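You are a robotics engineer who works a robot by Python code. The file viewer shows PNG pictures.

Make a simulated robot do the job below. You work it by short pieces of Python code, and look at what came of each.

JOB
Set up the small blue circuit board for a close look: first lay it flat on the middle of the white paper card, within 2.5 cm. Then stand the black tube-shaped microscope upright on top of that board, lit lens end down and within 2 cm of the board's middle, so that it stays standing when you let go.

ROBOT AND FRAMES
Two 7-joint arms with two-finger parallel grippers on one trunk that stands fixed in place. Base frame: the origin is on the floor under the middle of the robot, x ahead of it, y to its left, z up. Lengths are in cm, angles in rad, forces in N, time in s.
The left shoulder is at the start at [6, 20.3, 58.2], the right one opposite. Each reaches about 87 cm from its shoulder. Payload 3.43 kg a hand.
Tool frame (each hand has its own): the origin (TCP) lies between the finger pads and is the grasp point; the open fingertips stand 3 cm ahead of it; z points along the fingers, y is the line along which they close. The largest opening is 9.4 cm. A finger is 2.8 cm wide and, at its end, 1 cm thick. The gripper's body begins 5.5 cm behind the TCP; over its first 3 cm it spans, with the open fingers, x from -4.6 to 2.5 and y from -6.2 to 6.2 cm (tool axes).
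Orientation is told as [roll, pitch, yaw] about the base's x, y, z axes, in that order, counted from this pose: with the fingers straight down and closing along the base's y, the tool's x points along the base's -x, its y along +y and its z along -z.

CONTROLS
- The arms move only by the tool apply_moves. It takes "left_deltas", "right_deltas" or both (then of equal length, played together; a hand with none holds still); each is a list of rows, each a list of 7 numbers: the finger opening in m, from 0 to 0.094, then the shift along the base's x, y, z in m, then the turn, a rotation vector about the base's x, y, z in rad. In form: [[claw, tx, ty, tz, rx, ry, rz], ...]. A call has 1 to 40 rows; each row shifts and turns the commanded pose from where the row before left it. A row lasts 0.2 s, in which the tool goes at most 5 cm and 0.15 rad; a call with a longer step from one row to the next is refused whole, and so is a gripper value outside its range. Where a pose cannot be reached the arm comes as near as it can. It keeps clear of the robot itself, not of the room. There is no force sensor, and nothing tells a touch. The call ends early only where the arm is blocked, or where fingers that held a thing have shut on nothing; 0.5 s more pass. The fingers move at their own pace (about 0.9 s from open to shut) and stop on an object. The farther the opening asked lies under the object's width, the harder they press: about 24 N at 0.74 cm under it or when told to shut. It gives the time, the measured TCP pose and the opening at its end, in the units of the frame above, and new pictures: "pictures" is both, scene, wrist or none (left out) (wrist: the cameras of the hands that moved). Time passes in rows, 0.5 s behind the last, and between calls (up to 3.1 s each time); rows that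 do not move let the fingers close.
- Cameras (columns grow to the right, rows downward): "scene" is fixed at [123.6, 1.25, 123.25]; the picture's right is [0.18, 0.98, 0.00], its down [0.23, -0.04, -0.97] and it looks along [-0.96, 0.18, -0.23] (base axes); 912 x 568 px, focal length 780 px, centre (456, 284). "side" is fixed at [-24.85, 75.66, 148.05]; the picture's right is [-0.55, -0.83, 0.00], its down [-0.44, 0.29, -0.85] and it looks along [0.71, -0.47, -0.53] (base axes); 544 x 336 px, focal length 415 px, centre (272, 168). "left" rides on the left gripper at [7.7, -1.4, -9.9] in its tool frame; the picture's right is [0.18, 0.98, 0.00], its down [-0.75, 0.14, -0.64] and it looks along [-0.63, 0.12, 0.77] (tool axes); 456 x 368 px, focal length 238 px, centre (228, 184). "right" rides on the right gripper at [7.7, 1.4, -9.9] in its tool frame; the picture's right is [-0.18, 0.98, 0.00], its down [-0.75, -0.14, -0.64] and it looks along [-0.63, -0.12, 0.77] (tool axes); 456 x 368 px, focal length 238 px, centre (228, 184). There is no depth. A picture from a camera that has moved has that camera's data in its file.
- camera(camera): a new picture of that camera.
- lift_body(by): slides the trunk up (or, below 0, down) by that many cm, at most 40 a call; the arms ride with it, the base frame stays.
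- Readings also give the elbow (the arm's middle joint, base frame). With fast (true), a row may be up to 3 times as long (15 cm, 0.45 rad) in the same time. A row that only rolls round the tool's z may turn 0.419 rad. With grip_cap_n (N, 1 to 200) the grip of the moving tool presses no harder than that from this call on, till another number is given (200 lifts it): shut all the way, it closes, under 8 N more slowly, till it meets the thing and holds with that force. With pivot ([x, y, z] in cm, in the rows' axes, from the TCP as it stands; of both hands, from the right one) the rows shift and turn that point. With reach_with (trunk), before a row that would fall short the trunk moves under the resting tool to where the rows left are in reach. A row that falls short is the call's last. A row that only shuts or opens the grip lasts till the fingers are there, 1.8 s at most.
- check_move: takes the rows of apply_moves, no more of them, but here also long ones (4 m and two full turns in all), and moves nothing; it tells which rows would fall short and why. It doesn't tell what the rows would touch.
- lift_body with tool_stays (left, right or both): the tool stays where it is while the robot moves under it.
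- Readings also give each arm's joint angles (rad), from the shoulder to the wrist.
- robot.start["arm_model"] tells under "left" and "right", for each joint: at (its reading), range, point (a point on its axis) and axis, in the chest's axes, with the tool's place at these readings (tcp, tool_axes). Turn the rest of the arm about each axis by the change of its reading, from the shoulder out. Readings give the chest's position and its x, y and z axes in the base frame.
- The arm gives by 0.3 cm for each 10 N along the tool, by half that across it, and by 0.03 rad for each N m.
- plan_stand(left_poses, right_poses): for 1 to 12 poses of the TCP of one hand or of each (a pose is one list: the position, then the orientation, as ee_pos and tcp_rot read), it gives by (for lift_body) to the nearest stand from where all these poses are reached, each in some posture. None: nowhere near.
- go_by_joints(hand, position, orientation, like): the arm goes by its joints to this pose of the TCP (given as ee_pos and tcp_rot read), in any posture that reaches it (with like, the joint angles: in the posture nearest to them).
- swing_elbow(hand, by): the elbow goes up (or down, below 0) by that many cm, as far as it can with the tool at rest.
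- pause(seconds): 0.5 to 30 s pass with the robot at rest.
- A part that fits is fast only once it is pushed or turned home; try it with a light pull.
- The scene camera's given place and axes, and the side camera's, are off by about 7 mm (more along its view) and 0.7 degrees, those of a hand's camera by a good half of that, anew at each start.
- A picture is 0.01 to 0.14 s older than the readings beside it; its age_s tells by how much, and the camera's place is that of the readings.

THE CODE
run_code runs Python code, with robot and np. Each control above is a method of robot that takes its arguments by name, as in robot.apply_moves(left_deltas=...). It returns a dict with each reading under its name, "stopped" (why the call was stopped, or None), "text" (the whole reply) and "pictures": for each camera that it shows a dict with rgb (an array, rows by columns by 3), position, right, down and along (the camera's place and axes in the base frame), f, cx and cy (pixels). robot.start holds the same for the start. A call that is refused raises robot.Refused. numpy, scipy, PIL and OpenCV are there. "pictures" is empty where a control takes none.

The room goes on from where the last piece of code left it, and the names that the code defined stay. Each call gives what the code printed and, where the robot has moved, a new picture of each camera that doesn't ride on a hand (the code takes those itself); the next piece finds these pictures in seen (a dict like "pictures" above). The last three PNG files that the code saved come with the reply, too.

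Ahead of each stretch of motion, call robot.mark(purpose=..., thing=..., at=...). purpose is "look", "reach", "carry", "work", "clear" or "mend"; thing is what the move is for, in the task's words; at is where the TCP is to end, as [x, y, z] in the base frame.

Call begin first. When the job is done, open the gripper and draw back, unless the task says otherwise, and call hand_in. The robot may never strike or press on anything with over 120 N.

Request:
begin()

```text
The code runs in /workdir/runs/start0.
t: 0.0
left_ee_pos: [42.41, 20.37, 85.69]
left_tcp_rot: [0.0, 0.002, -0.001]
left_width: 9.42
left_joint angles: [-0.377, 0.201, 0.066, 1.093, -0.36, 1.979, 0.319]
left_elbow: [15.61, 27.69, 90.76]
right_ee_pos: [42.49, -20.27, 85.56]
right_tcp_rot: [0.001, 0.001, 0.0]
right_width: 9.37
right_joint angles: [-0.335, 0.202, 0.122, 1.087, -0.37, 1.986, 0.328]
right_elbow: [15.74, -27.78, 90.71]
trunk travel left (down, up): [-13.7, 11.3]
chest position: [0.13, -0.0, 58.17]
chest axes: [[1.0, 0.0, -0.002], [0.0, 1.0, 0.0], [0.002, 0.0, 1.0]]
at 0 s; pictures: scene, side
```

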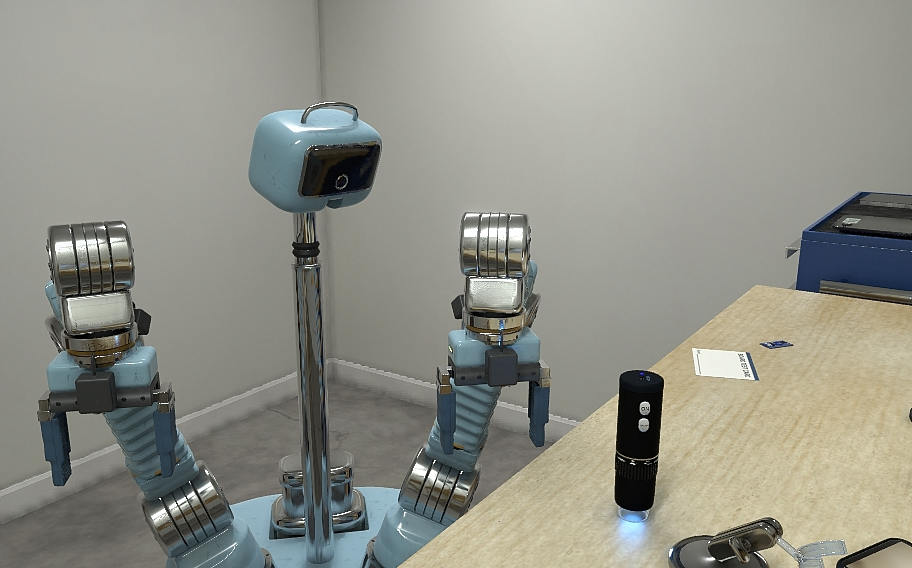

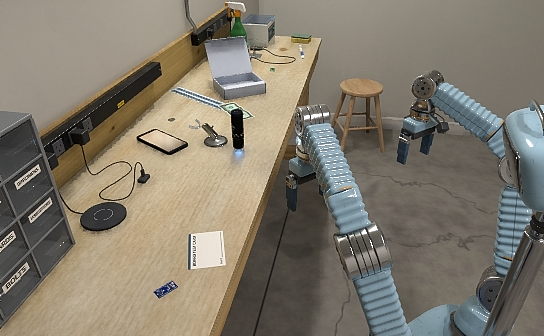

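```python
from PIL import Image
import cv2
S=robot.start
print(S.keys())
for k,p in S['pictures'].items(): print(k,{a:b for a,b in p.items() if a!='rgb'})
print(S['arm_model'])
def crop(p,box,s,name):
    im=Image.fromarray(p['rgb'] if isinstance(p,dict) else p).crop(box); im=im.resize((int(im.width*s),int(im.height*s)),Image.BICUBIC); im.save(name)
sc=S['pictures']['scene']; sd=S['pictures']['side']
crop(sc,(600,270,912,568),3.5,'a.png')
crop(sd,(120,80,320,320),4.5,'b.png')
r=robot.camera(camera='left'); print(r['text'])
L0=r['pictures']['left']; crop(L0,(0,0,456,368),2,'c.png')
```

```text
dict_keys(['stopped', 'text', 't', 'left_ee_pos', 'left_tcp_rot', 'left_width', 'left_joint angles', 'left_elbow', 'right_ee_pos', 'right_tcp_rot', 'right_width', 'right_joint angles', 'right_elbow', 'trunk travel left (down, up)', 'chest position', 'chest axes', 'pictures', 'arm_model'])
scene {'position': array([123.6 ,   1.25, 123.25]), 'right': array([0.182 , 0.9833, 0.    ]), 'down': array([ 0.2281, -0.0422, -0.9727]), 'along': array([-0.9565,  0.177 , -0.232 ]), 'f': 780.3, 'cx': 456.0, 'cy': 284.0, 'age_s': 0.066}
right {'position': array([ 34.63, -18.94,  95.73]), 'right': array([1.839e-01, 9.829e-01, 7.000e-04]), 'down': array([ 0.7545, -0.1416,  0.6408]), 'along': array([ 0.63  , -0.1173, -0.7677]), 'f': 238.4, 'cx': 228.0, 'cy': 184.0, 'age_s': 0.023}
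left {'position': array([34.93, 18.77, 95.61]), 'right': array([-1.856e-01,  9.826e-01,  6.000e-04]), 'down': array([0.7533, 0.1418, 0.6423]), 'along': array([ 0.631 ,  0.1196, -0.7665]), 'f': 238.4, 'cx': 228.0, 'cy': 184.0, 'age_s': 0.039}
side {'position': array([-24.85,  75.66, 148.05]), 'right': array([-0.5518, -0.8339,  0.    ]), 'down': array([-0.442 ,  0.2925, -0.848 ]), 'along': array([ 0.7071, -0.4679, -0.5301]), 'f': 414.8, 'cx': 272.0, 'cy': 168.0, 'age_s': 0.067}
{'left': {'at': [-0.37664, 0.20019, 0.06597, 1.0917, -0.35936, 1.9799, 0.31957], 'range': [[-2.25147, 2.25147], [-1.46608, 2.05949], [-2.56563, 2.56563], [0.03491, 2.56563], [-2.86234, 2.86234], [-2.00713, 2.00713], [-3.00197, 3.00197]], 'point': [[5.91, 14.73, -15.09], [5.88, 20.28, 0.12], [7.77, 23.03, 9.86], [15.4, 27.76, 32.44], [23.32, 26.49, 39.63], [42.06, 20.28, 48.26], [42.08, 20.28, 41.26]], 'axis': [[-0.0019, 0.3429, 0.9394], [0.3684, 0.8735, -0.3181], [-0.1831, -0.2673, -0.9461], [0.4278, 0.8448, -0.3215], [-0.8699, 0.2882, -0.4003], [0.3141, 0.9494, 0.0008], [-0.0029, 0.0001, 1.0]], 'slides': [False, False, False, False, False, False, False], 'tcp': [42.12, 20.28, 27.76], 'tool_axes': [[-1.0, 0.0, -0.0029], [0.0, 1.0, -0.0001], [0.0029, -0.0001, -1.0]]}, 'right': {'at': [-0.3351, 0.20193, 0.12235, 1.08751, -0.37036, 1.98636, 0.32847], 'range': [[-2.25147, 2.25147], [-1.46608, 2.05949], [-2.56563, 2.56563], [0.03491, 2.56563], [-2.86234, 2.86234], [-2.00713, 2.00713], [-3.00197, 3.00197]], 'point': [[5.91, -14.73, -15.09], [5.88, -20.28, 0.12], [7.82, -23.1, 9.83], [15.53, -27.94, 32.36], [23.41, -26.65, 39.59], [42.04, -20.29, 48.34], [42.06, -20.29, 41.34]], 'axis': [[0.0019, 0.3429, -0.9394], [-0.3296, 0.8871, 0.3232], [0.1876, -0.2739, 0.9433], [-0.44, 0.8351, 0.3301], [0.8648, 0.2951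, 0.4063], [-0.3226, 0.9465, -0.0008], [0.0029, 0.0002, -1.0]], 'slides': [False, False, False, False, False, False, False], 'tcp': [42.1, -20.29, 27.84], 'tool_axes': [[-1.0, 0.0, -0.0029], [0.0, 1.0, 0.0002], [0.0029, 0.0002, -1.0]]}}
taken
at 0 s; pictures: a.png, b.png, c.png
```

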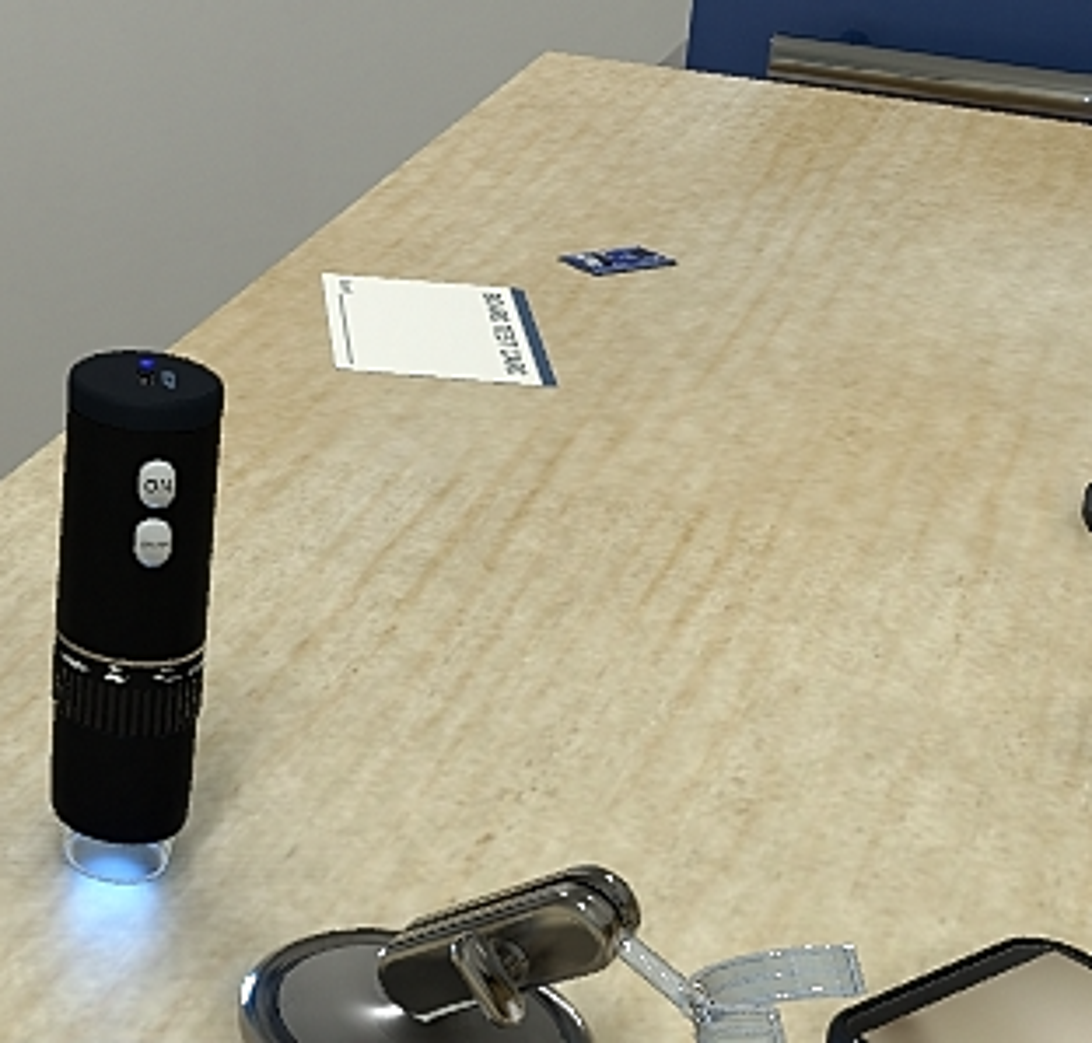

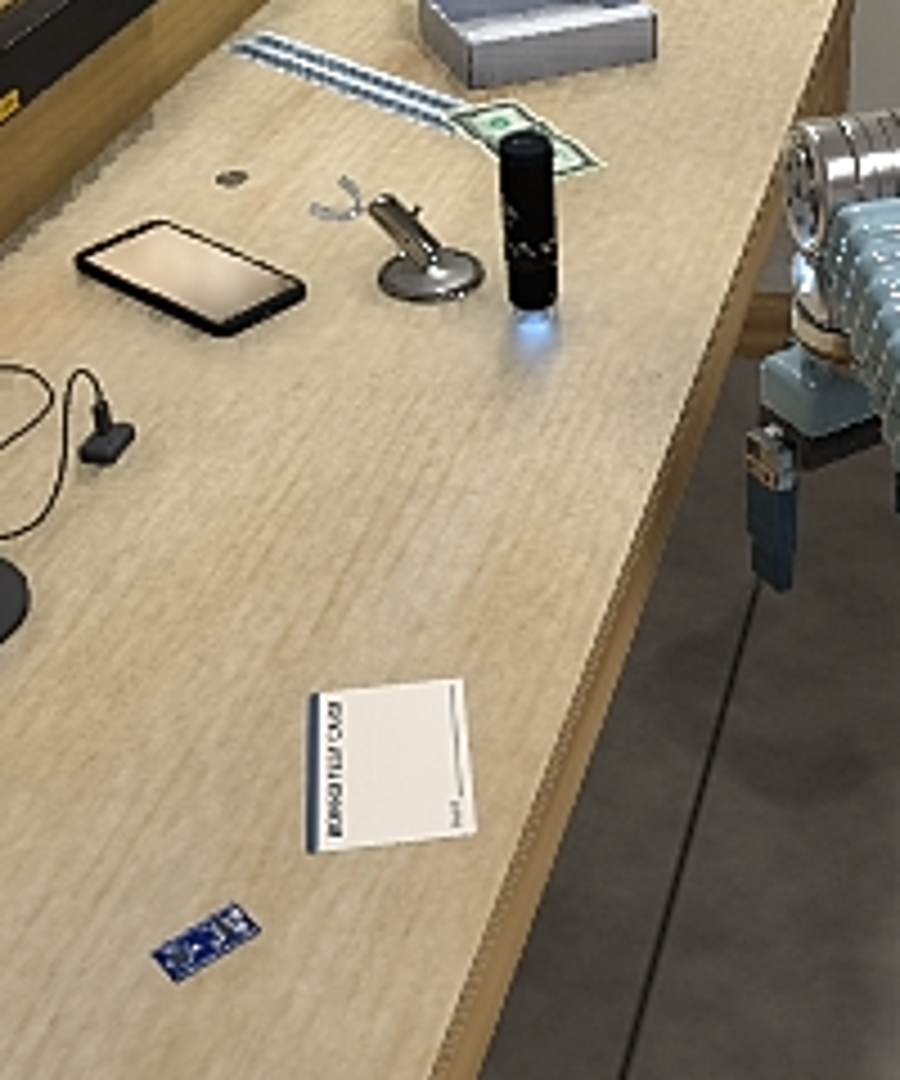

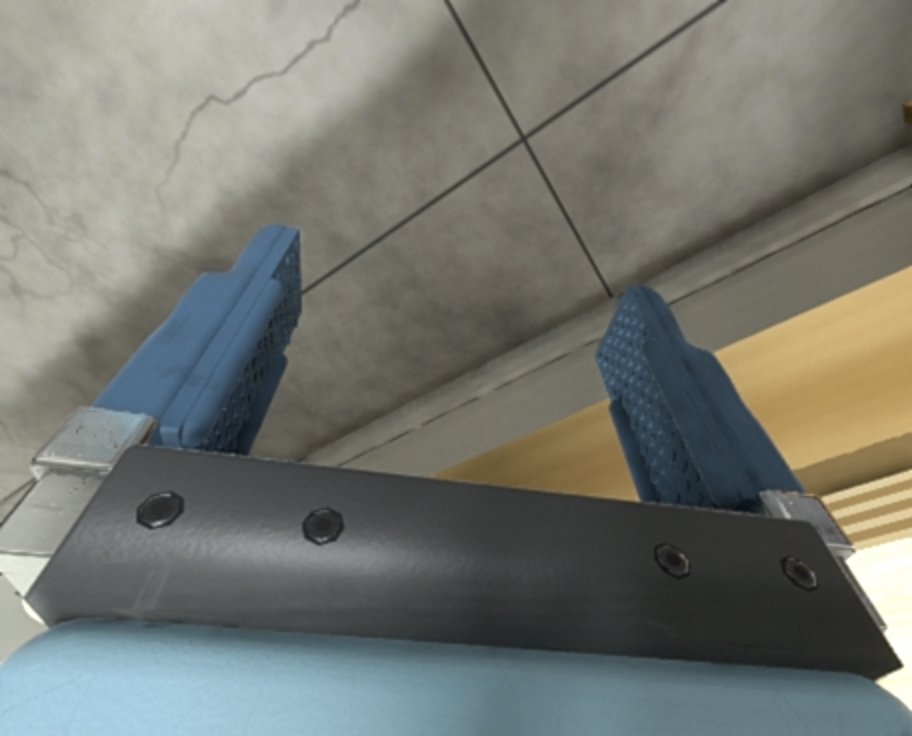

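```python
np.set_printoptions(precision=3,suppress=True,linewidth=150)
def ray(p,u,v):
    d=np.array(p['along'])+np.array(p['right'])*(u-p['cx'])/p['f']+np.array(p['down'])*(v-p['cy'])/p['f']
    return np.array(p['position'],float),d/np.linalg.norm(d)
def tri(*obs):
    A=np.zeros((3,3));b=np.zeros(3);R=[]
    for p,u,v in obs:
        o,d=ray(p,u,v);M=np.eye(3)-np.outer(d,d);A+=M;b+=M@o;R.append((o,M))
    x=np.linalg.solve(A,b)
    return x,[round(float(np.linalg.norm(M@(x-o))),2) for o,M in R]
def onz(p,u,v,z):
    o,d=ray(p,u,v);return o+d*(z-o[2])/d[2]
def proj(p,X):
    d=np.array(X,float)-p['position'];z=d@p['along']
    return np.array([p['cx']+p['f']*(d@p['right'])/z,p['cy']+p['f']*(d@p['down'])/z])
A=lambda u,v:(sc,600+u/3.5,270+v/3.5)
B=lambda u,v:(sd,120+u/4.5,80+v/4.5)
for n,a,b in [('c1',(524,289),(307,854)),('c2',(557,386),(310,694)),('c3',(335,368),(462,679)),('c4',(322,274),(476,832)),
 ('mtop',(146,375),(526,143)),('mbot',(118,860),(534,318)),('board',(618,261),(206,942))]:
    print(n,*tri(A(*a),B(*b)))
crop(sc,(745,325,805,365),16,'a.png')
crop(sd,(145,270,190,305),20,'b.png')
crop(sc,(590,360,690,540),6,'c.png')
```

```text
c1 [31.721 58.105 89.634] [0.58, 0.58]
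c2 [41.309 53.731 89.469] [0.56, 0.56]
c3 [38.104 47.172 89.491] [0.41, 0.41]
c4 [28.649 51.449 89.72 ] [0.41, 0.41]
mtop [ 67.151  26.694 101.167] [0.39, 0.39]
mbot [67.431 26.578 88.848] [0.38, 0.38]
board [29.493 63.476 89.706] [0.6, 0.6]
at 0 s; pictures: a.png, b.png, c.png
```

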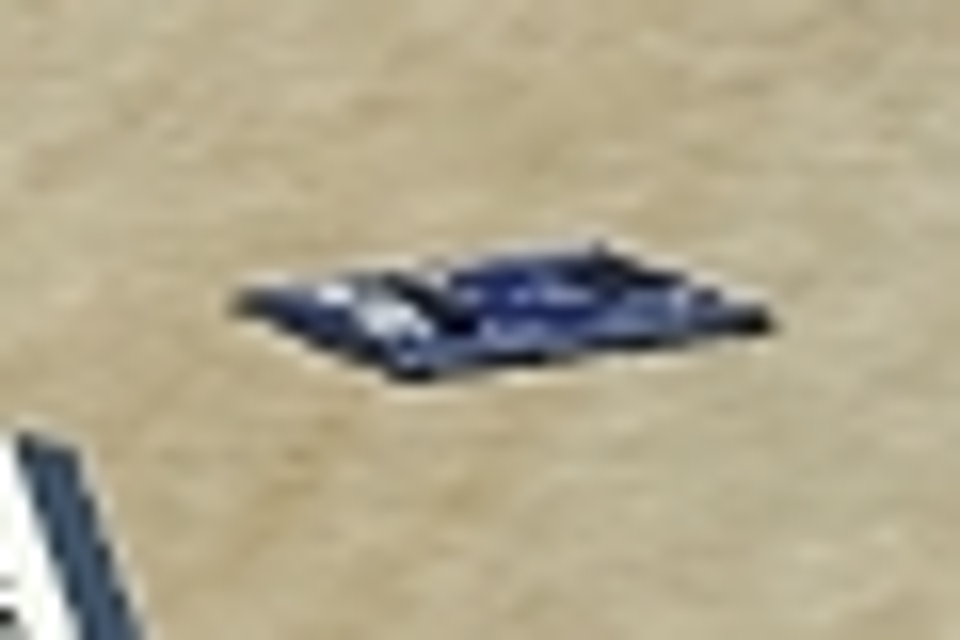

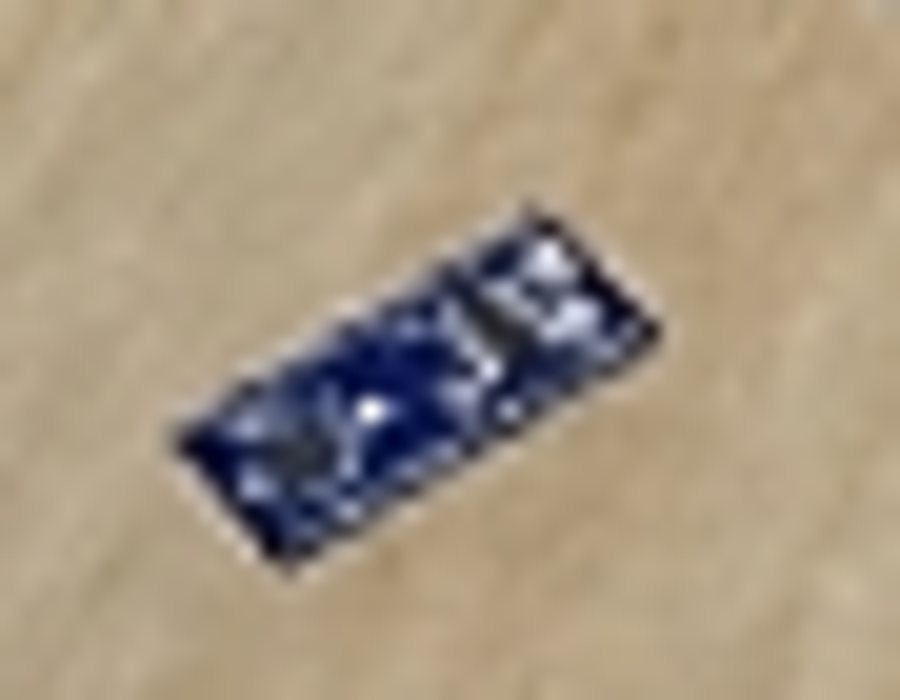

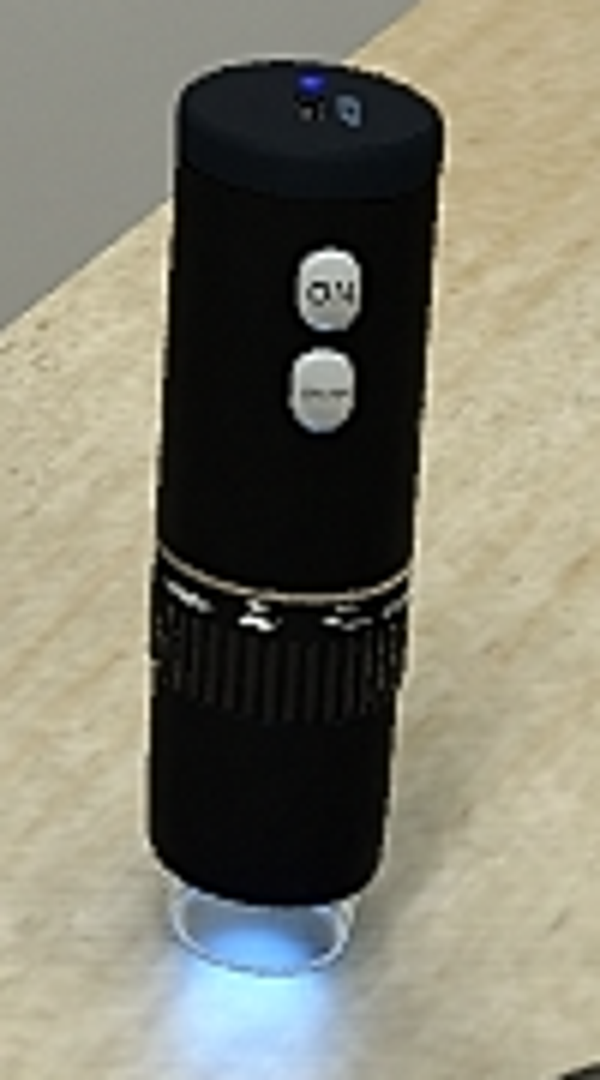

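```python
A2=lambda u,v:(sc,745+u/16,325+v/16)
B2=lambda u,v:(sd,145+u/20,270+v/20)
bc=[]
for a,b in [((228,298),(668,332)),((400,372),(535,203)),((778,318),(168,438)),((600,245),(283,575))]:
    x,e=tri(A2(*a),B2(*b)); print(x,e,onz(*B2(*b),89.7)); bc.append(onz(*B2(*b),89.7))
bc=np.array(bc); print([np.linalg.norm(bc[i]-bc[i-1]) for i in range(4)])
d=(bc[2]+bc[3]-bc[0]-bc[1]); print('long axis',np.degrees(np.arctan2(d[1],d[0])))
print('edge sc',onz(sc,755,286,89.5),onz(sc,400,566,89.5))
print('edge sd',onz(sd,211,335,89.5),onz(sd,321,39,89.5),onz(sd,268,180,89.5))
for nm,uv in [('stand',(215,141)),('phone',(162,142)),('charger',(104,215)),('plug',(143,178)),('drawers',(74,243)),('drawers2',(0,325))]: print(nm,onz(sd,*uv,89.3))
from PIL import ImageDraw
def over(p,pts,box,s,name):
    im=Image.fromarray(p['rgb']).crop(box); im=im.resize((int(im.width*s),int(im.height*s)),Image.BICUBIC); dr=ImageDraw.Draw(im)
    for X in pts:
        u,v=(proj(p,X)-np.array(box[:2]))*s; dr.ellipse([u-3,v-3,u+3,v+3],outline=(255,0,0))
    im.save(name)
pts=[np.array(S[h+'_ee_pos'])+[0,sy*5.2,-3] for h in('left','right') for sy in(-1,1)]
over(sc,pts,(20,300,580,520),2.5,'a.png'); over(sd,pts,(270,60,470,230),6,'b.png')
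```

```text
[28.741 61.32  89.759] [0.57, 0.57] [28.415 60.849 89.7  ]
[30.878 61.694 89.74 ] [0.53, 0.53] [30.548 61.27  89.7  ]
[30.191 65.583 89.728] [0.65, 0.65] [29.735 65.076 89.7  ]
[28.066 65.269 89.767] [0.62, 0.62] [27.682 64.769 89.7  ]
[np.float64(3.98804291077212), np.float64(2.173859425135919), np.float64(3.8919699414354003), np.float64(2.0752252082205795)]
long axis 101.31361656602081
edge sc [-3.945 80.94  89.5  ] [72.291  6.524 89.5  ]
edge sd [16.151 60.376 89.5  ] [146.457 -68.831  89.5  ] [49.007 28.008 89.5  ]
stand [75.565 29.597 89.3  ]
phone [83.688 43.006 89.3  ]
charger [57.761 66.558 89.3  ]
plug [67.782 54.156 89.3  ]
drawers [51.707 74.202 89.3  ]
drawers2 [37.391 88.75  89.3  ]
at 0 s; pictures: a.png, b.png
```

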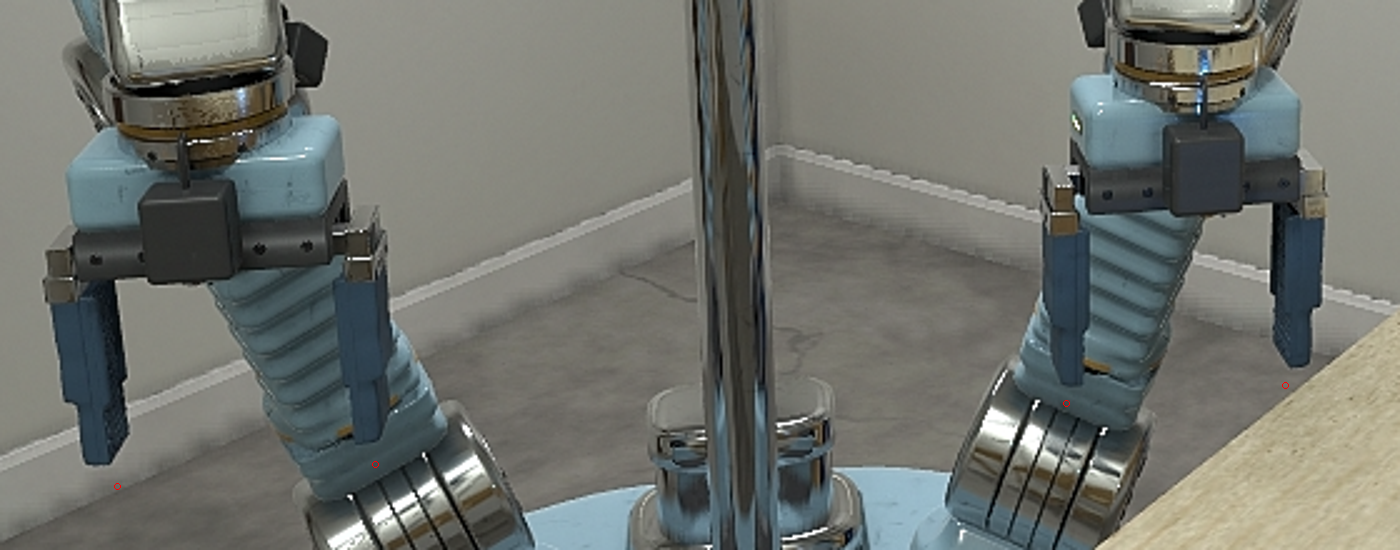

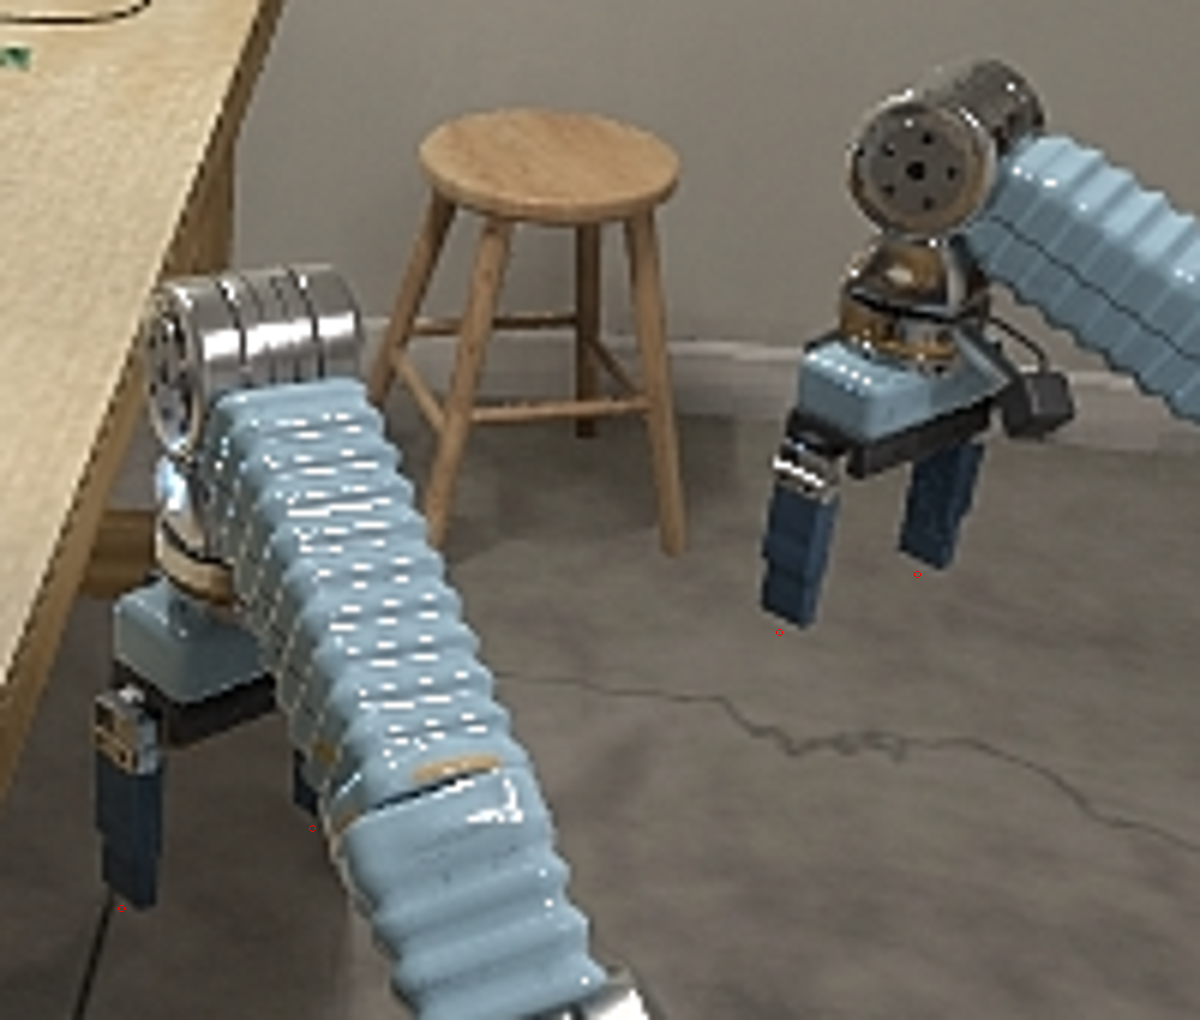

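```python
from scipy.spatial.transform import Rotation as Rot, Slerp
R0=np.diag([-1.,1,-1])
def Rm(rpy): return Rot.from_euler('xyz',rpy).as_matrix()@R0
def rpy(R): return Rot.from_matrix(R@R0).as_euler('xyz')
rad=np.radians
for pit in (0,-10,-20):
  for yaw in (101,11):
    P=[[29.3,63.2,91.5,0,rad(pit),rad(yaw)],[29.3,63.2,96,0,rad(pit),rad(yaw)],[35,52.6,91.5,0,rad(pit),rad(yaw)]]
    try: print(pit,yaw,robot.plan_stand(left_poses=P)['text'])
    except Exception as e: print(pit,yaw,e)
for pit in (-45,-55,-65):
    P=[[67.3,26.6,97,0,rad(pit),rad(10)],[67.3,26.6,101,0,rad(pit),rad(10)],[35,52.6,97,0,rad(pit),rad(48)]]
    print(pit,robot.plan_stand(left_poses=P)['text'])
crop(L0,(90,95,170,235),7,'a.png');crop(L0,(285,130,385,265),7,'b.png')
```

```text
0 101 by: None
0 11 by: None
-10 101 by: None
-10 11 by: None
-20 101 by: None
-20 11 by: None
-45 by: None
-55 by: None
-65 by: 10.0
at 0 s; pictures: scene, side, a.png, b.png
```

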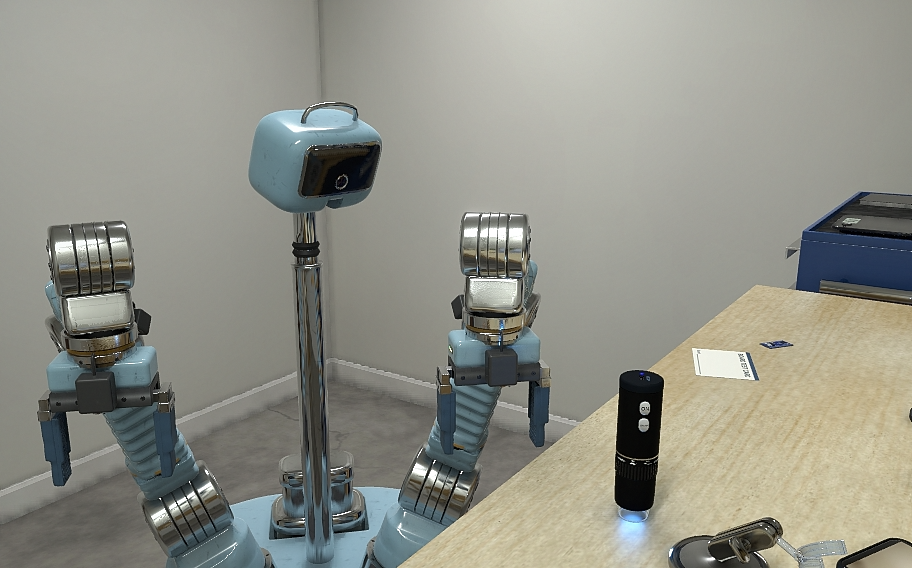

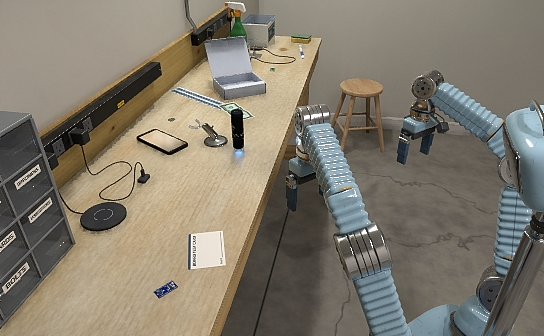

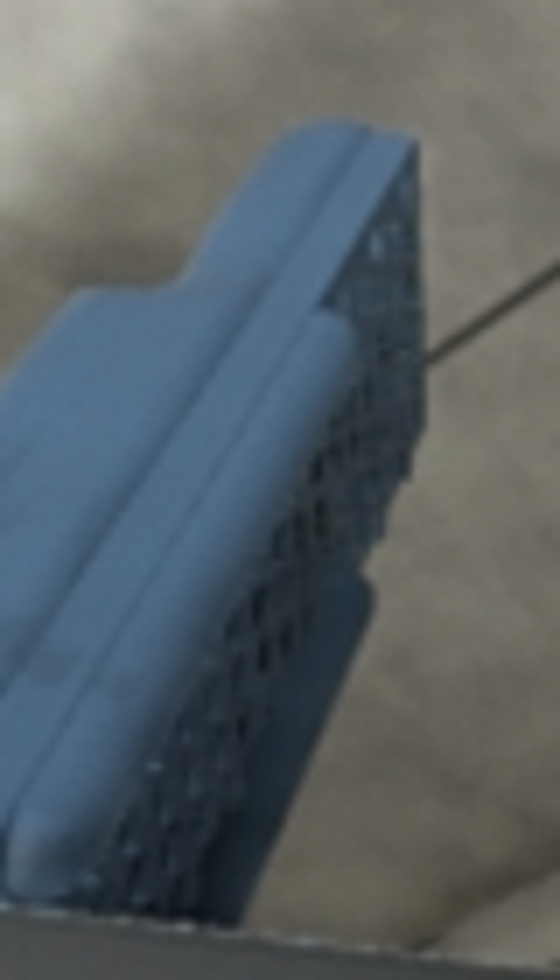

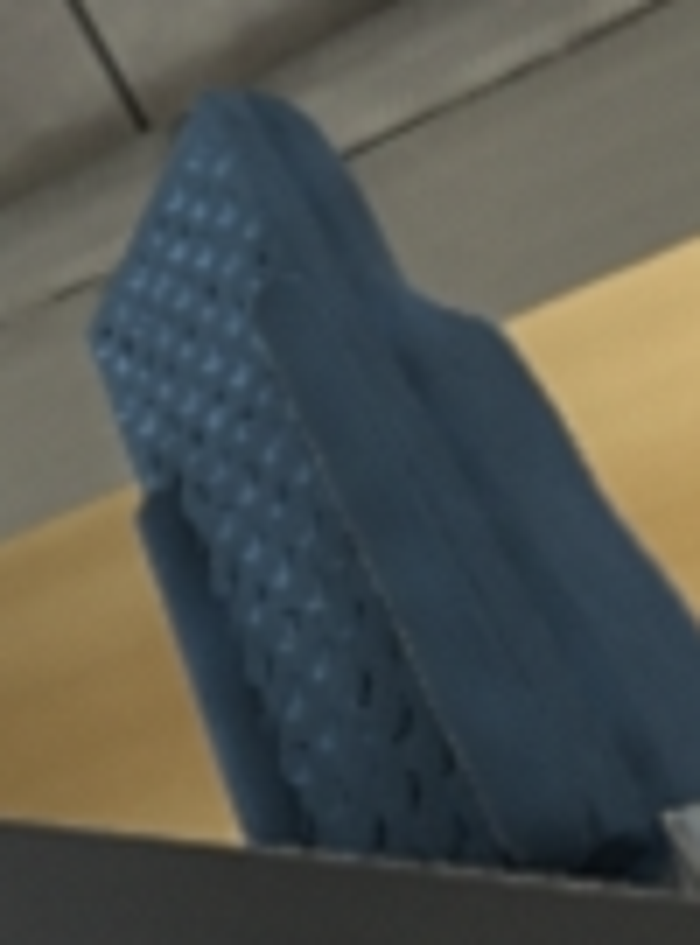

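```python
from scipy.optimize import least_squares
M=S['arm_model']['left']
q0=np.array(M['at']);lim=np.array(M['range']);PT=np.array(M['point']);AX=np.array(M['axis']);AX/=np.linalg.norm(AX,axis=1)[:,None]
Tax=np.array(M['tool_axes']).T
CR=np.array(S['chest axes']).T;CP=np.array(S['chest position'])
def fk(q,lift):
    R=np.eye(3);t=np.zeros(3);pts=[]
    for i in range(7):
        pts.append(R@PT[i]+t)
        Ri=Rot.from_rotvec(AX[i]*(q[i]-q0[i])).as_matrix()
        t=t+R@(PT[i]-Ri@PT[i]);R=R@Ri
    c=CP+[0,0,lift]
    return CR@(R@np.array(M['tcp'])+t)+c, CR@R@Tax, (CR@np.array(pts).T).T+c
def ik(p,R,lift,qs=None,mg=0.03):
    qs=q0 if qs is None else qs
    def f(q):
        a,b,_=fk(q,lift)
        return np.r_[a-p,30*Rot.from_matrix(b@R.T).as_rotvec(),0.02*(q-qs)]
    r=least_squares(f,np.clip(qs,lim[:,0]+mg+1e-3,lim[:,1]-mg-1e-3),bounds=(lim[:,0]+mg,lim[:,1]-mg),max_nfev=60)
    return r.x,np.linalg.norm(r.fun[:6])
print(fk(np.array(S['left_joint angles']),0)[0])
for yaw in (101,11):
  for pit in (-10,-20,-25,-30,-35,-40):
    R=Rm([0,rad(pit),rad(yaw)]);out=[]
    for h in (0,4,8):
        p=np.array([29.3,63.2,88.8+h])-3*R[:,2]-1.0*R[:,0]
        q,e=ik(p,R,11.2); out.append((round(e,2),robot.plan_stand(left_poses=[list(p)+[0,rad(pit),rad(yaw)]])['by']))
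        if h==0: qq=q;el=fk(q,11.2)[2][3]
    print(yaw,pit,out,qq,el)
```

```text
[42.334 20.246 85.791]
101 -10 [(np.float64(0.0), None), (np.float64(0.0), None), (np.float64(2.53), None)] [ 0.38   0.155 -0.513  0.857 -0.282  1.752  0.789] [13.199 36.244 99.222]
101 -20 [(np.float64(0.0), 10.0), (np.float64(0.0), None), (np.float64(0.0), None)] [ 0.196  0.032 -0.498  1.082 -0.547  1.595  0.947] [  9.912  34.405 100.726]
101 -25 [(np.float64(0.0), 10.0), (np.float64(0.0), 10.0), (np.float64(0.0), None)] [ 0.15  -0.018 -0.459  1.181 -0.677  1.541  1.033] [  8.401  33.943 101.082]
101 -30 [(np.float64(0.0), 10.0), (np.float64(0.0), 10.0), (np.float64(0.0), None)] [ 0.122 -0.06  -0.416  1.275 -0.8    1.499  1.119] [  7.09   33.617 101.292]
101 -35 [(np.float64(0.0), 10.0), (np.float64(0.0), 10.0), (np.float64(0.0), 10.0)] [ 0.105 -0.095 -0.376  1.363 -0.916  1.467  1.203] [  5.986  33.37  101.413]
101 -40 [(np.float64(0.0), 10.0), (np.float64(0.0), 10.0), (np.float64(0.0), 10.0)] [ 0.091 -0.124 -0.343  1.448 -1.027  1.442  1.286] [  5.072  33.182 101.476]
11 -10 [(np.float64(0.0), None), (np.float64(0.34), None), (np.float64(2.89), None)] [ 0.589  0.147 -0.406  0.825 -0.007  1.767 -0.82 ] [12.159 37.241 98.901]
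11 -20 [(np.float64(0.0), 10.0), (np.float64(0.0), None), (np.float64(0.58), None)] [ 0.385  0.018 -0.622  1.024  0.088  1.572 -0.849] [  8.553  35.152 100.519]
11 -25 [(np.float64(0.0), 10.0), (np.float64(0.0), None), (np.float64(0.0), None)] [ 0.215 -0.052 -0.759  1.113  0.097  1.478 -0.85 ] [  6.306  34.558 100.898]
11 -30 [(np.float64(0.0), 10.0), (np.float64(0.0), 10.0), (np.float64(0.0), None)] [-0.087 -0.168 -0.935  1.197  0.003  1.381 -0.789] [  2.702  35.047 100.497]
11 -35 [(np.float64(0.0), 10.0), (np.float64(0.0), 10.0), (np.float64(0.0), None)] [-0.194 -0.284 -0.923  1.278 -0.093  1.292 -0.726] [-0.778 35.827 99.534]
11 -40 [(np.float64(0.0), 10.0), (np.float64(0.0), 10.0), (np.float64(0.0), 10.0)] [-0.392 -0.461 -0.895  1.354 -0.321  1.231 -0.573] [-5.112 38.385 96.675]
at 0 s; pictures: scene, side
```

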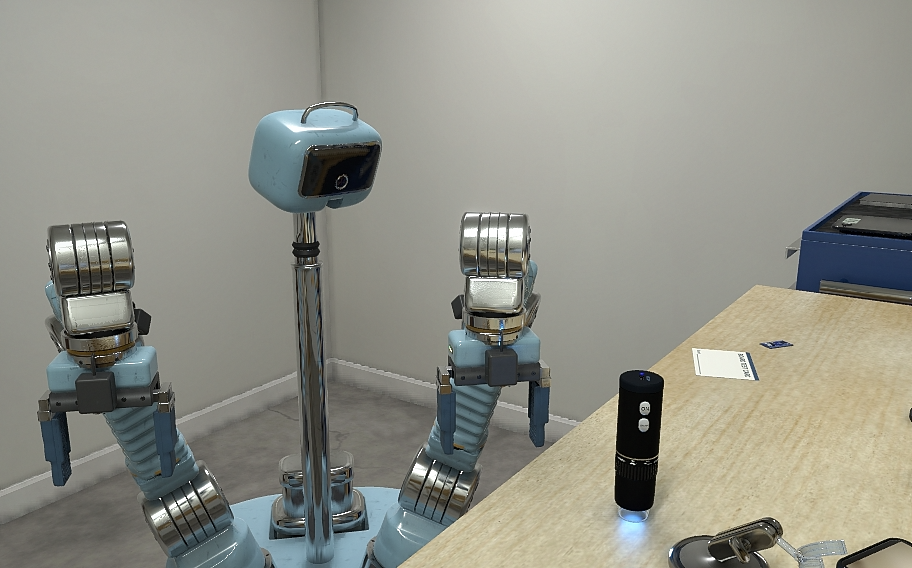

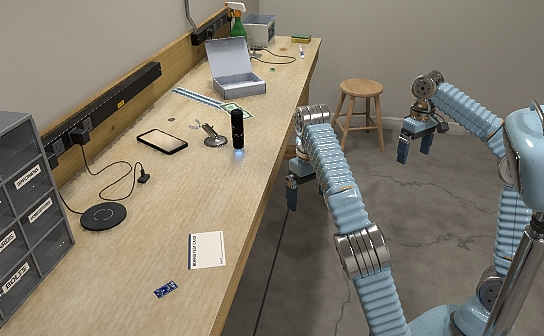

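```python
robot.mark(purpose="reach",thing="small blue circuit board",at=[29.5,63,91.5])
r=robot.lift_body(by=11.2); print(r['text'])
cur=r
def pose(r): return np.array(r['left_ee_pos'],float),Rm(r['left_tcp_rot'])
def row(w,p0,Ra,p1,Rb): return [w/100]+list((np.array(p1)-p0)/100)+list(Rot.from_matrix(Rb@Ra.T).as_rotvec())
p0,Ra=pose(cur)
for yaw in (101,11):
  for pit in (0,-10,-15,-20,-25):
    R=Rm([0,rad(pit),rad(yaw)])
    for h in (0,3):
        p=np.array([29.3,63.2,88.8+h])-3*R[:,2]-1.0*R[:,0]*(pit!=0)
        print(yaw,pit,h,robot.check_move(left_deltas=[row(5,p0,Ra,p,R)])['text'])
```

```text
t: 2.0
left_ee_pos: [42.52, 20.25, 96.87]
left_tcp_rot: [0.0, 0.002, -0.001]
left_width: 9.42
left_joint angles: [-0.374, 0.201, 0.068, 1.093, -0.36, 1.979, 0.319]
left_elbow: [15.62, 27.66, 101.92]
right_ee_pos: [42.51, -20.26, 96.85]
right_tcp_rot: [0.001, 0.001, 0.0]
right_width: 9.37
right_joint angles: [-0.332, 0.202, 0.127, 1.091, -0.37, 1.984, 0.33]
right_elbow: [15.66, -27.85, 101.51]
trunk travel left (down, up): [-24.9, 0.1]
chest position: [0.2, 0.05, 69.28]
chest axes: [[1.0, 0.0, -0.002], [0.0, 1.0, 0.0], [0.002, 0.0, 1.0]]
101 0 0 every row is in reach
101 0 3 left hand would fall short: row 1 (row 1: joint 6 at its end (1 is at the shoulder); short by 4.4 cm and 0.157 rad; no clear posture reaches the last pose from here; it does with the tool turned by [0.105, -0.506, 0.0] rad about the base axes; with reach_with the robot looks for a place from which the rows are in reach)
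101 -10 0 every row is in reach
101 -10 3 every row is in reach
101 -15 0 every row is in reach
101 -15 3 every row is in reach
101 -20 0 every row is in reach
101 -20 3 every row is in reach
101 -25 0 every row is in reach
101 -25 3 every row is in reach
11 0 0 every row is in reach
11 0 3 left hand would fall short: row 1 (row 1: joint 6 at its end (1 is at the shoulder); short by 3.8 cm and 0.017 rad; no clear posture reaches the last pose from here; it does with the tool turned by [0.506, 0.105, 0.0] rad about the base axes; with reach_with the robot looks for a place from which the rows are in reach)
11 -10 0 every row is in reach
11 -10 3 every row is in reach
11 -15 0 every row is in reach
11 -15 3 every row is in reach
11 -20 0 every row is in reach
11 -20 3 every row is in reach
11 -25 0 every row is in reach
11 -25 3 every row is in reach
at 2 s; pictures: scene, side
```

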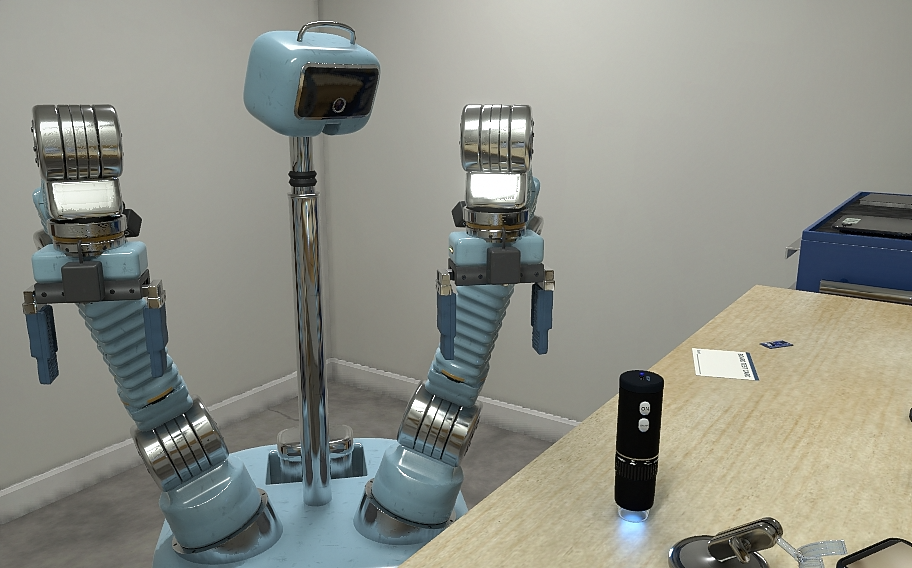

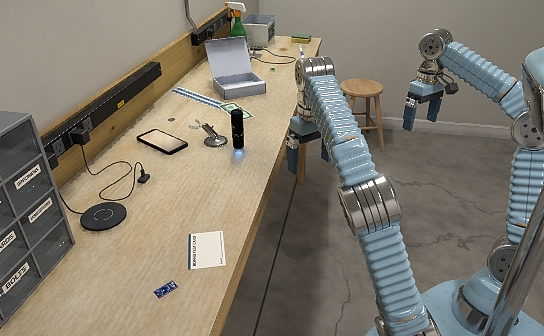

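```python
p0,Ra=pose(S)
def totool(pic,r):
    p,R=pose(r); q=dict(pic)
    q['position']=R.T@(pic['position']-p)
    for k in('right','down','along'): q[k]=R.T@pic[k]
    return q
Lt=totool(L0,S); print({k:Lt[k] for k in('position','right','down','along')})
for uv,y in [((149.6,114.6),-4.7),((151.1,155),-4.7),((314.3,143.1),4.7),((297.9,178.6),4.7)]:
    o,d=ray(Lt,*uv); print(o+d*(y-o[1])/d[1])
sc1=seen['scene'];sd1=seen['side'];r1=cur
crop(sc1,(15,320,185,400),7,'a.png');crop(sc1,(420,300,570,380),8,'b.png');crop(sd1,(275,90,450,190),7,'c.png')
```

```text
{'position': array([ 7.498, -1.607, -9.905]), 'right': array([ 0.187,  0.982, -0.   ]), 'down': array([-0.752,  0.143, -0.644]), 'along': array([-0.632,  0.12 ,  0.765])}
[ 1.488 -4.7    2.153]
[-1.189 -4.7    2.286]
[1.408 4.7   2.33 ]
[-1.233  4.7    2.237]
at 2 s; pictures: a.png, b.png, c.png
```

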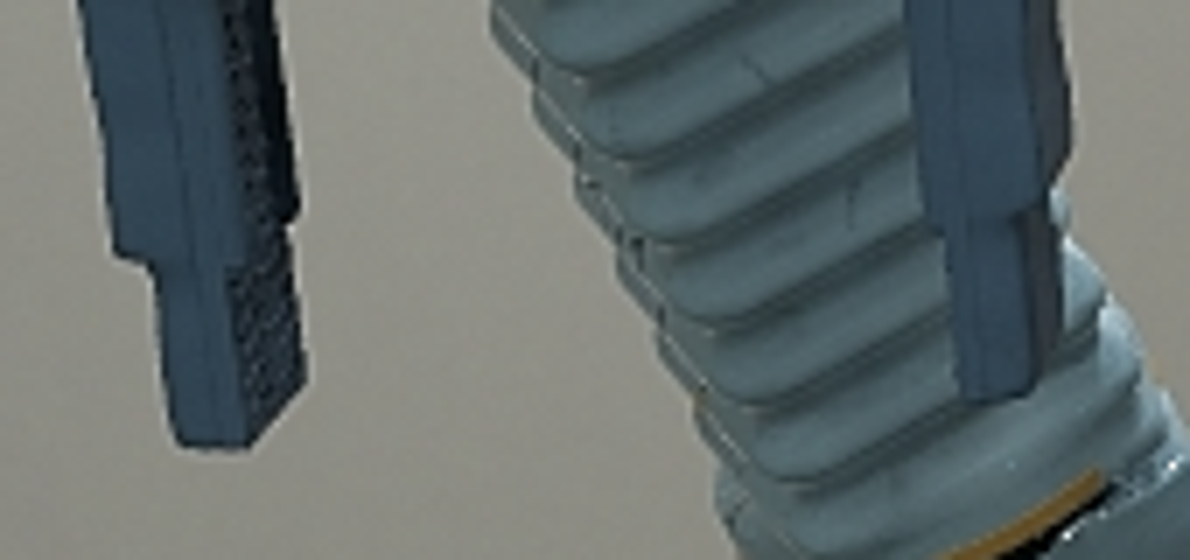

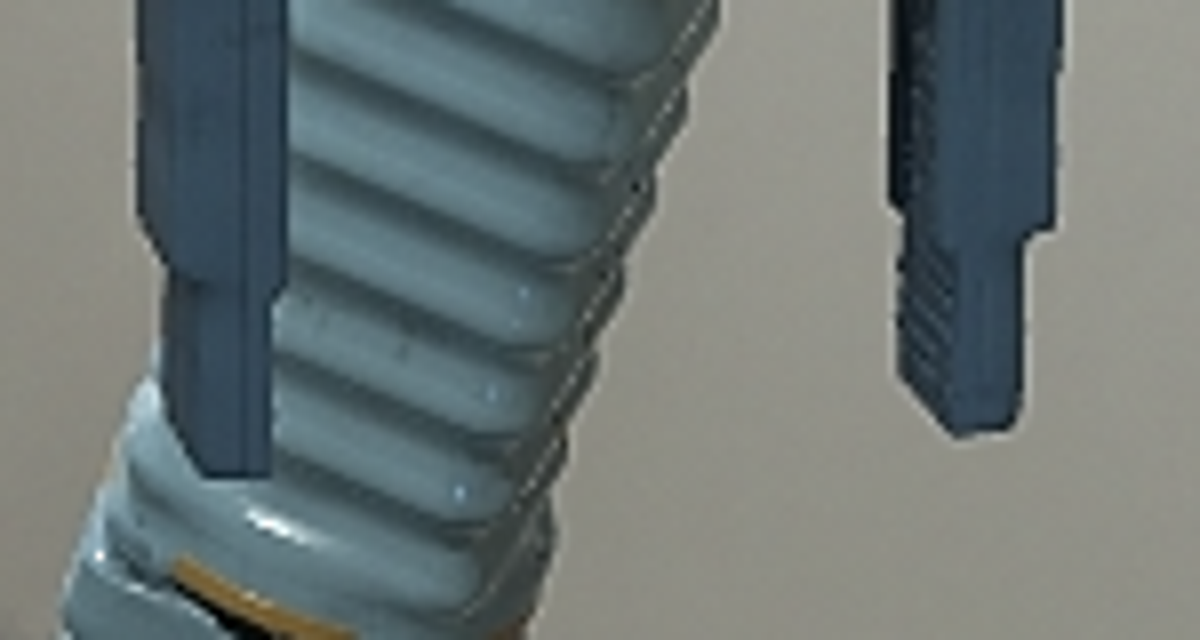

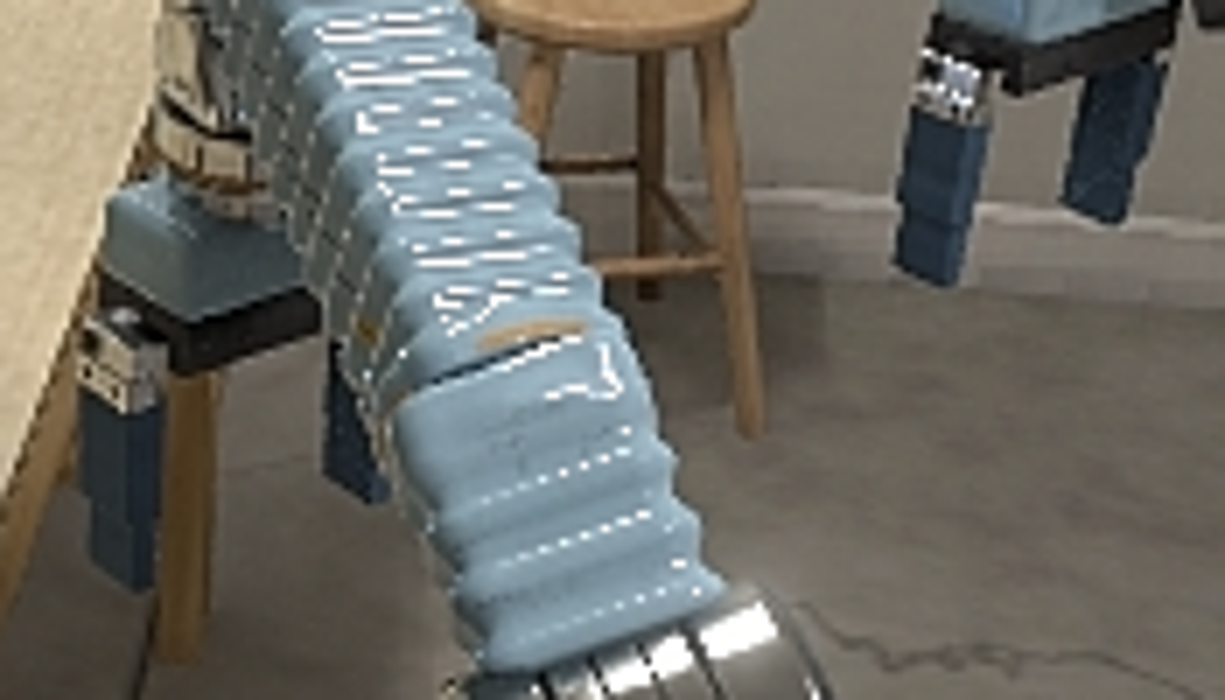

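```python
from scipy.interpolate import CubicSpline, PchipInterpolator
cmd={'p':np.array([42.45,20.3,96.87]),'R':Rm([0,0.002,-0.001]),'w':9.4}
def path(wps,n,ease=True):
    # wps: list of (p,R,w) after the commanded pose; smooth curve through them
    P=[cmd['p']]+[np.array(w[0],float) for w in wps];Rs=[cmd['R']]+[w[1] for w in wps];W=[cmd['w']]+[w[2] for w in wps]
    d=[0]+[max(np.linalg.norm(P[i+1]-P[i]),30*np.linalg.norm(Rot.from_matrix(Rs[i+1]@Rs[i].T).as_rotvec()),1e-3) for i in range(len(wps))]
    s=np.cumsum(d)/sum(d);s[-1]=1
    fp=PchipInterpolator(s,np.array(P));fr=Slerp(s,Rot.from_matrix(np.array(Rs)))
    t=np.linspace(0,1,n+1);u=np.clip((1-np.cos(np.pi*t))/2 if ease else t,0,1)
    pp=fp(u);rr=fr(u).as_matrix();ww=np.interp(u,s,W)
    return [row(ww[i+1],pp[i],rr[i],pp[i+1],rr[i+1]) for i in range(n)],(pp[-1],rr[-1],ww[-1])
log=[]
def go(wps,n,ease=True,**kw):
    global cur
    rows,end=path(wps,n,ease)
    c=robot.check_move(left_deltas=rows)['text']
    if 'every row is in reach' not in c: print('NOT MOVED',c);return None
    r=robot.apply_moves(left_deltas=rows,pictures='both',**kw)
    cmd.update(p=end[0],R=end[1],w=end[2]);cur=r;r['cmd']=dict(cmd);log.append(r)
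    print(r['text'],'\nstopped',r['stopped'],'cmd',cmd['p'],rpy(cmd['R']));return r
r2=go([([29.5,57.5,96.3],Rm([0,rad(-15),rad(11)]),6.0)],16)
if r2:
    print(r2['pictures'].keys());L2=r2['pictures']['left'];crop(L2,(0,0,456,368),2.5,'a.png')
```

```text
t: 6.3
left_ee_pos: [29.48, 57.37, 96.3]
left_tcp_rot: [0.002, -0.262, 0.191]
left_width: 6.02
left_joint angles: [0.11, -0.054, -0.597, 0.974, -0.154, 1.751, -0.63]
left_elbow: [7.12, 34.09, 100.84]
right_ee_pos: [42.43, -20.22, 96.9]
right_tcp_rot: [0.001, 0.001, 0.0]
right_width: 9.37
right_joint angles: [-0.332, 0.204, 0.126, 1.087, -0.37, 1.986, 0.33]
right_elbow: [16.03, -27.69, 101.87]
left joints allow a turn about the tool's z of: [2.269, -3.665]
trunk travel left (down, up): [-24.9, 0.1]
chest position: [0.05, -0.01, 69.36]
chest axes: [[1.0, 0.0, -0.0015], [0.0, 1.0, -0.0008], [0.0015, 0.0008, 1.0]] 
stopped None cmd [29.5 57.5 96.3] [ 0.    -0.262  0.192]
dict_keys(['scene', 'left'])
at 6 s; pictures: scene, side, a.png
```

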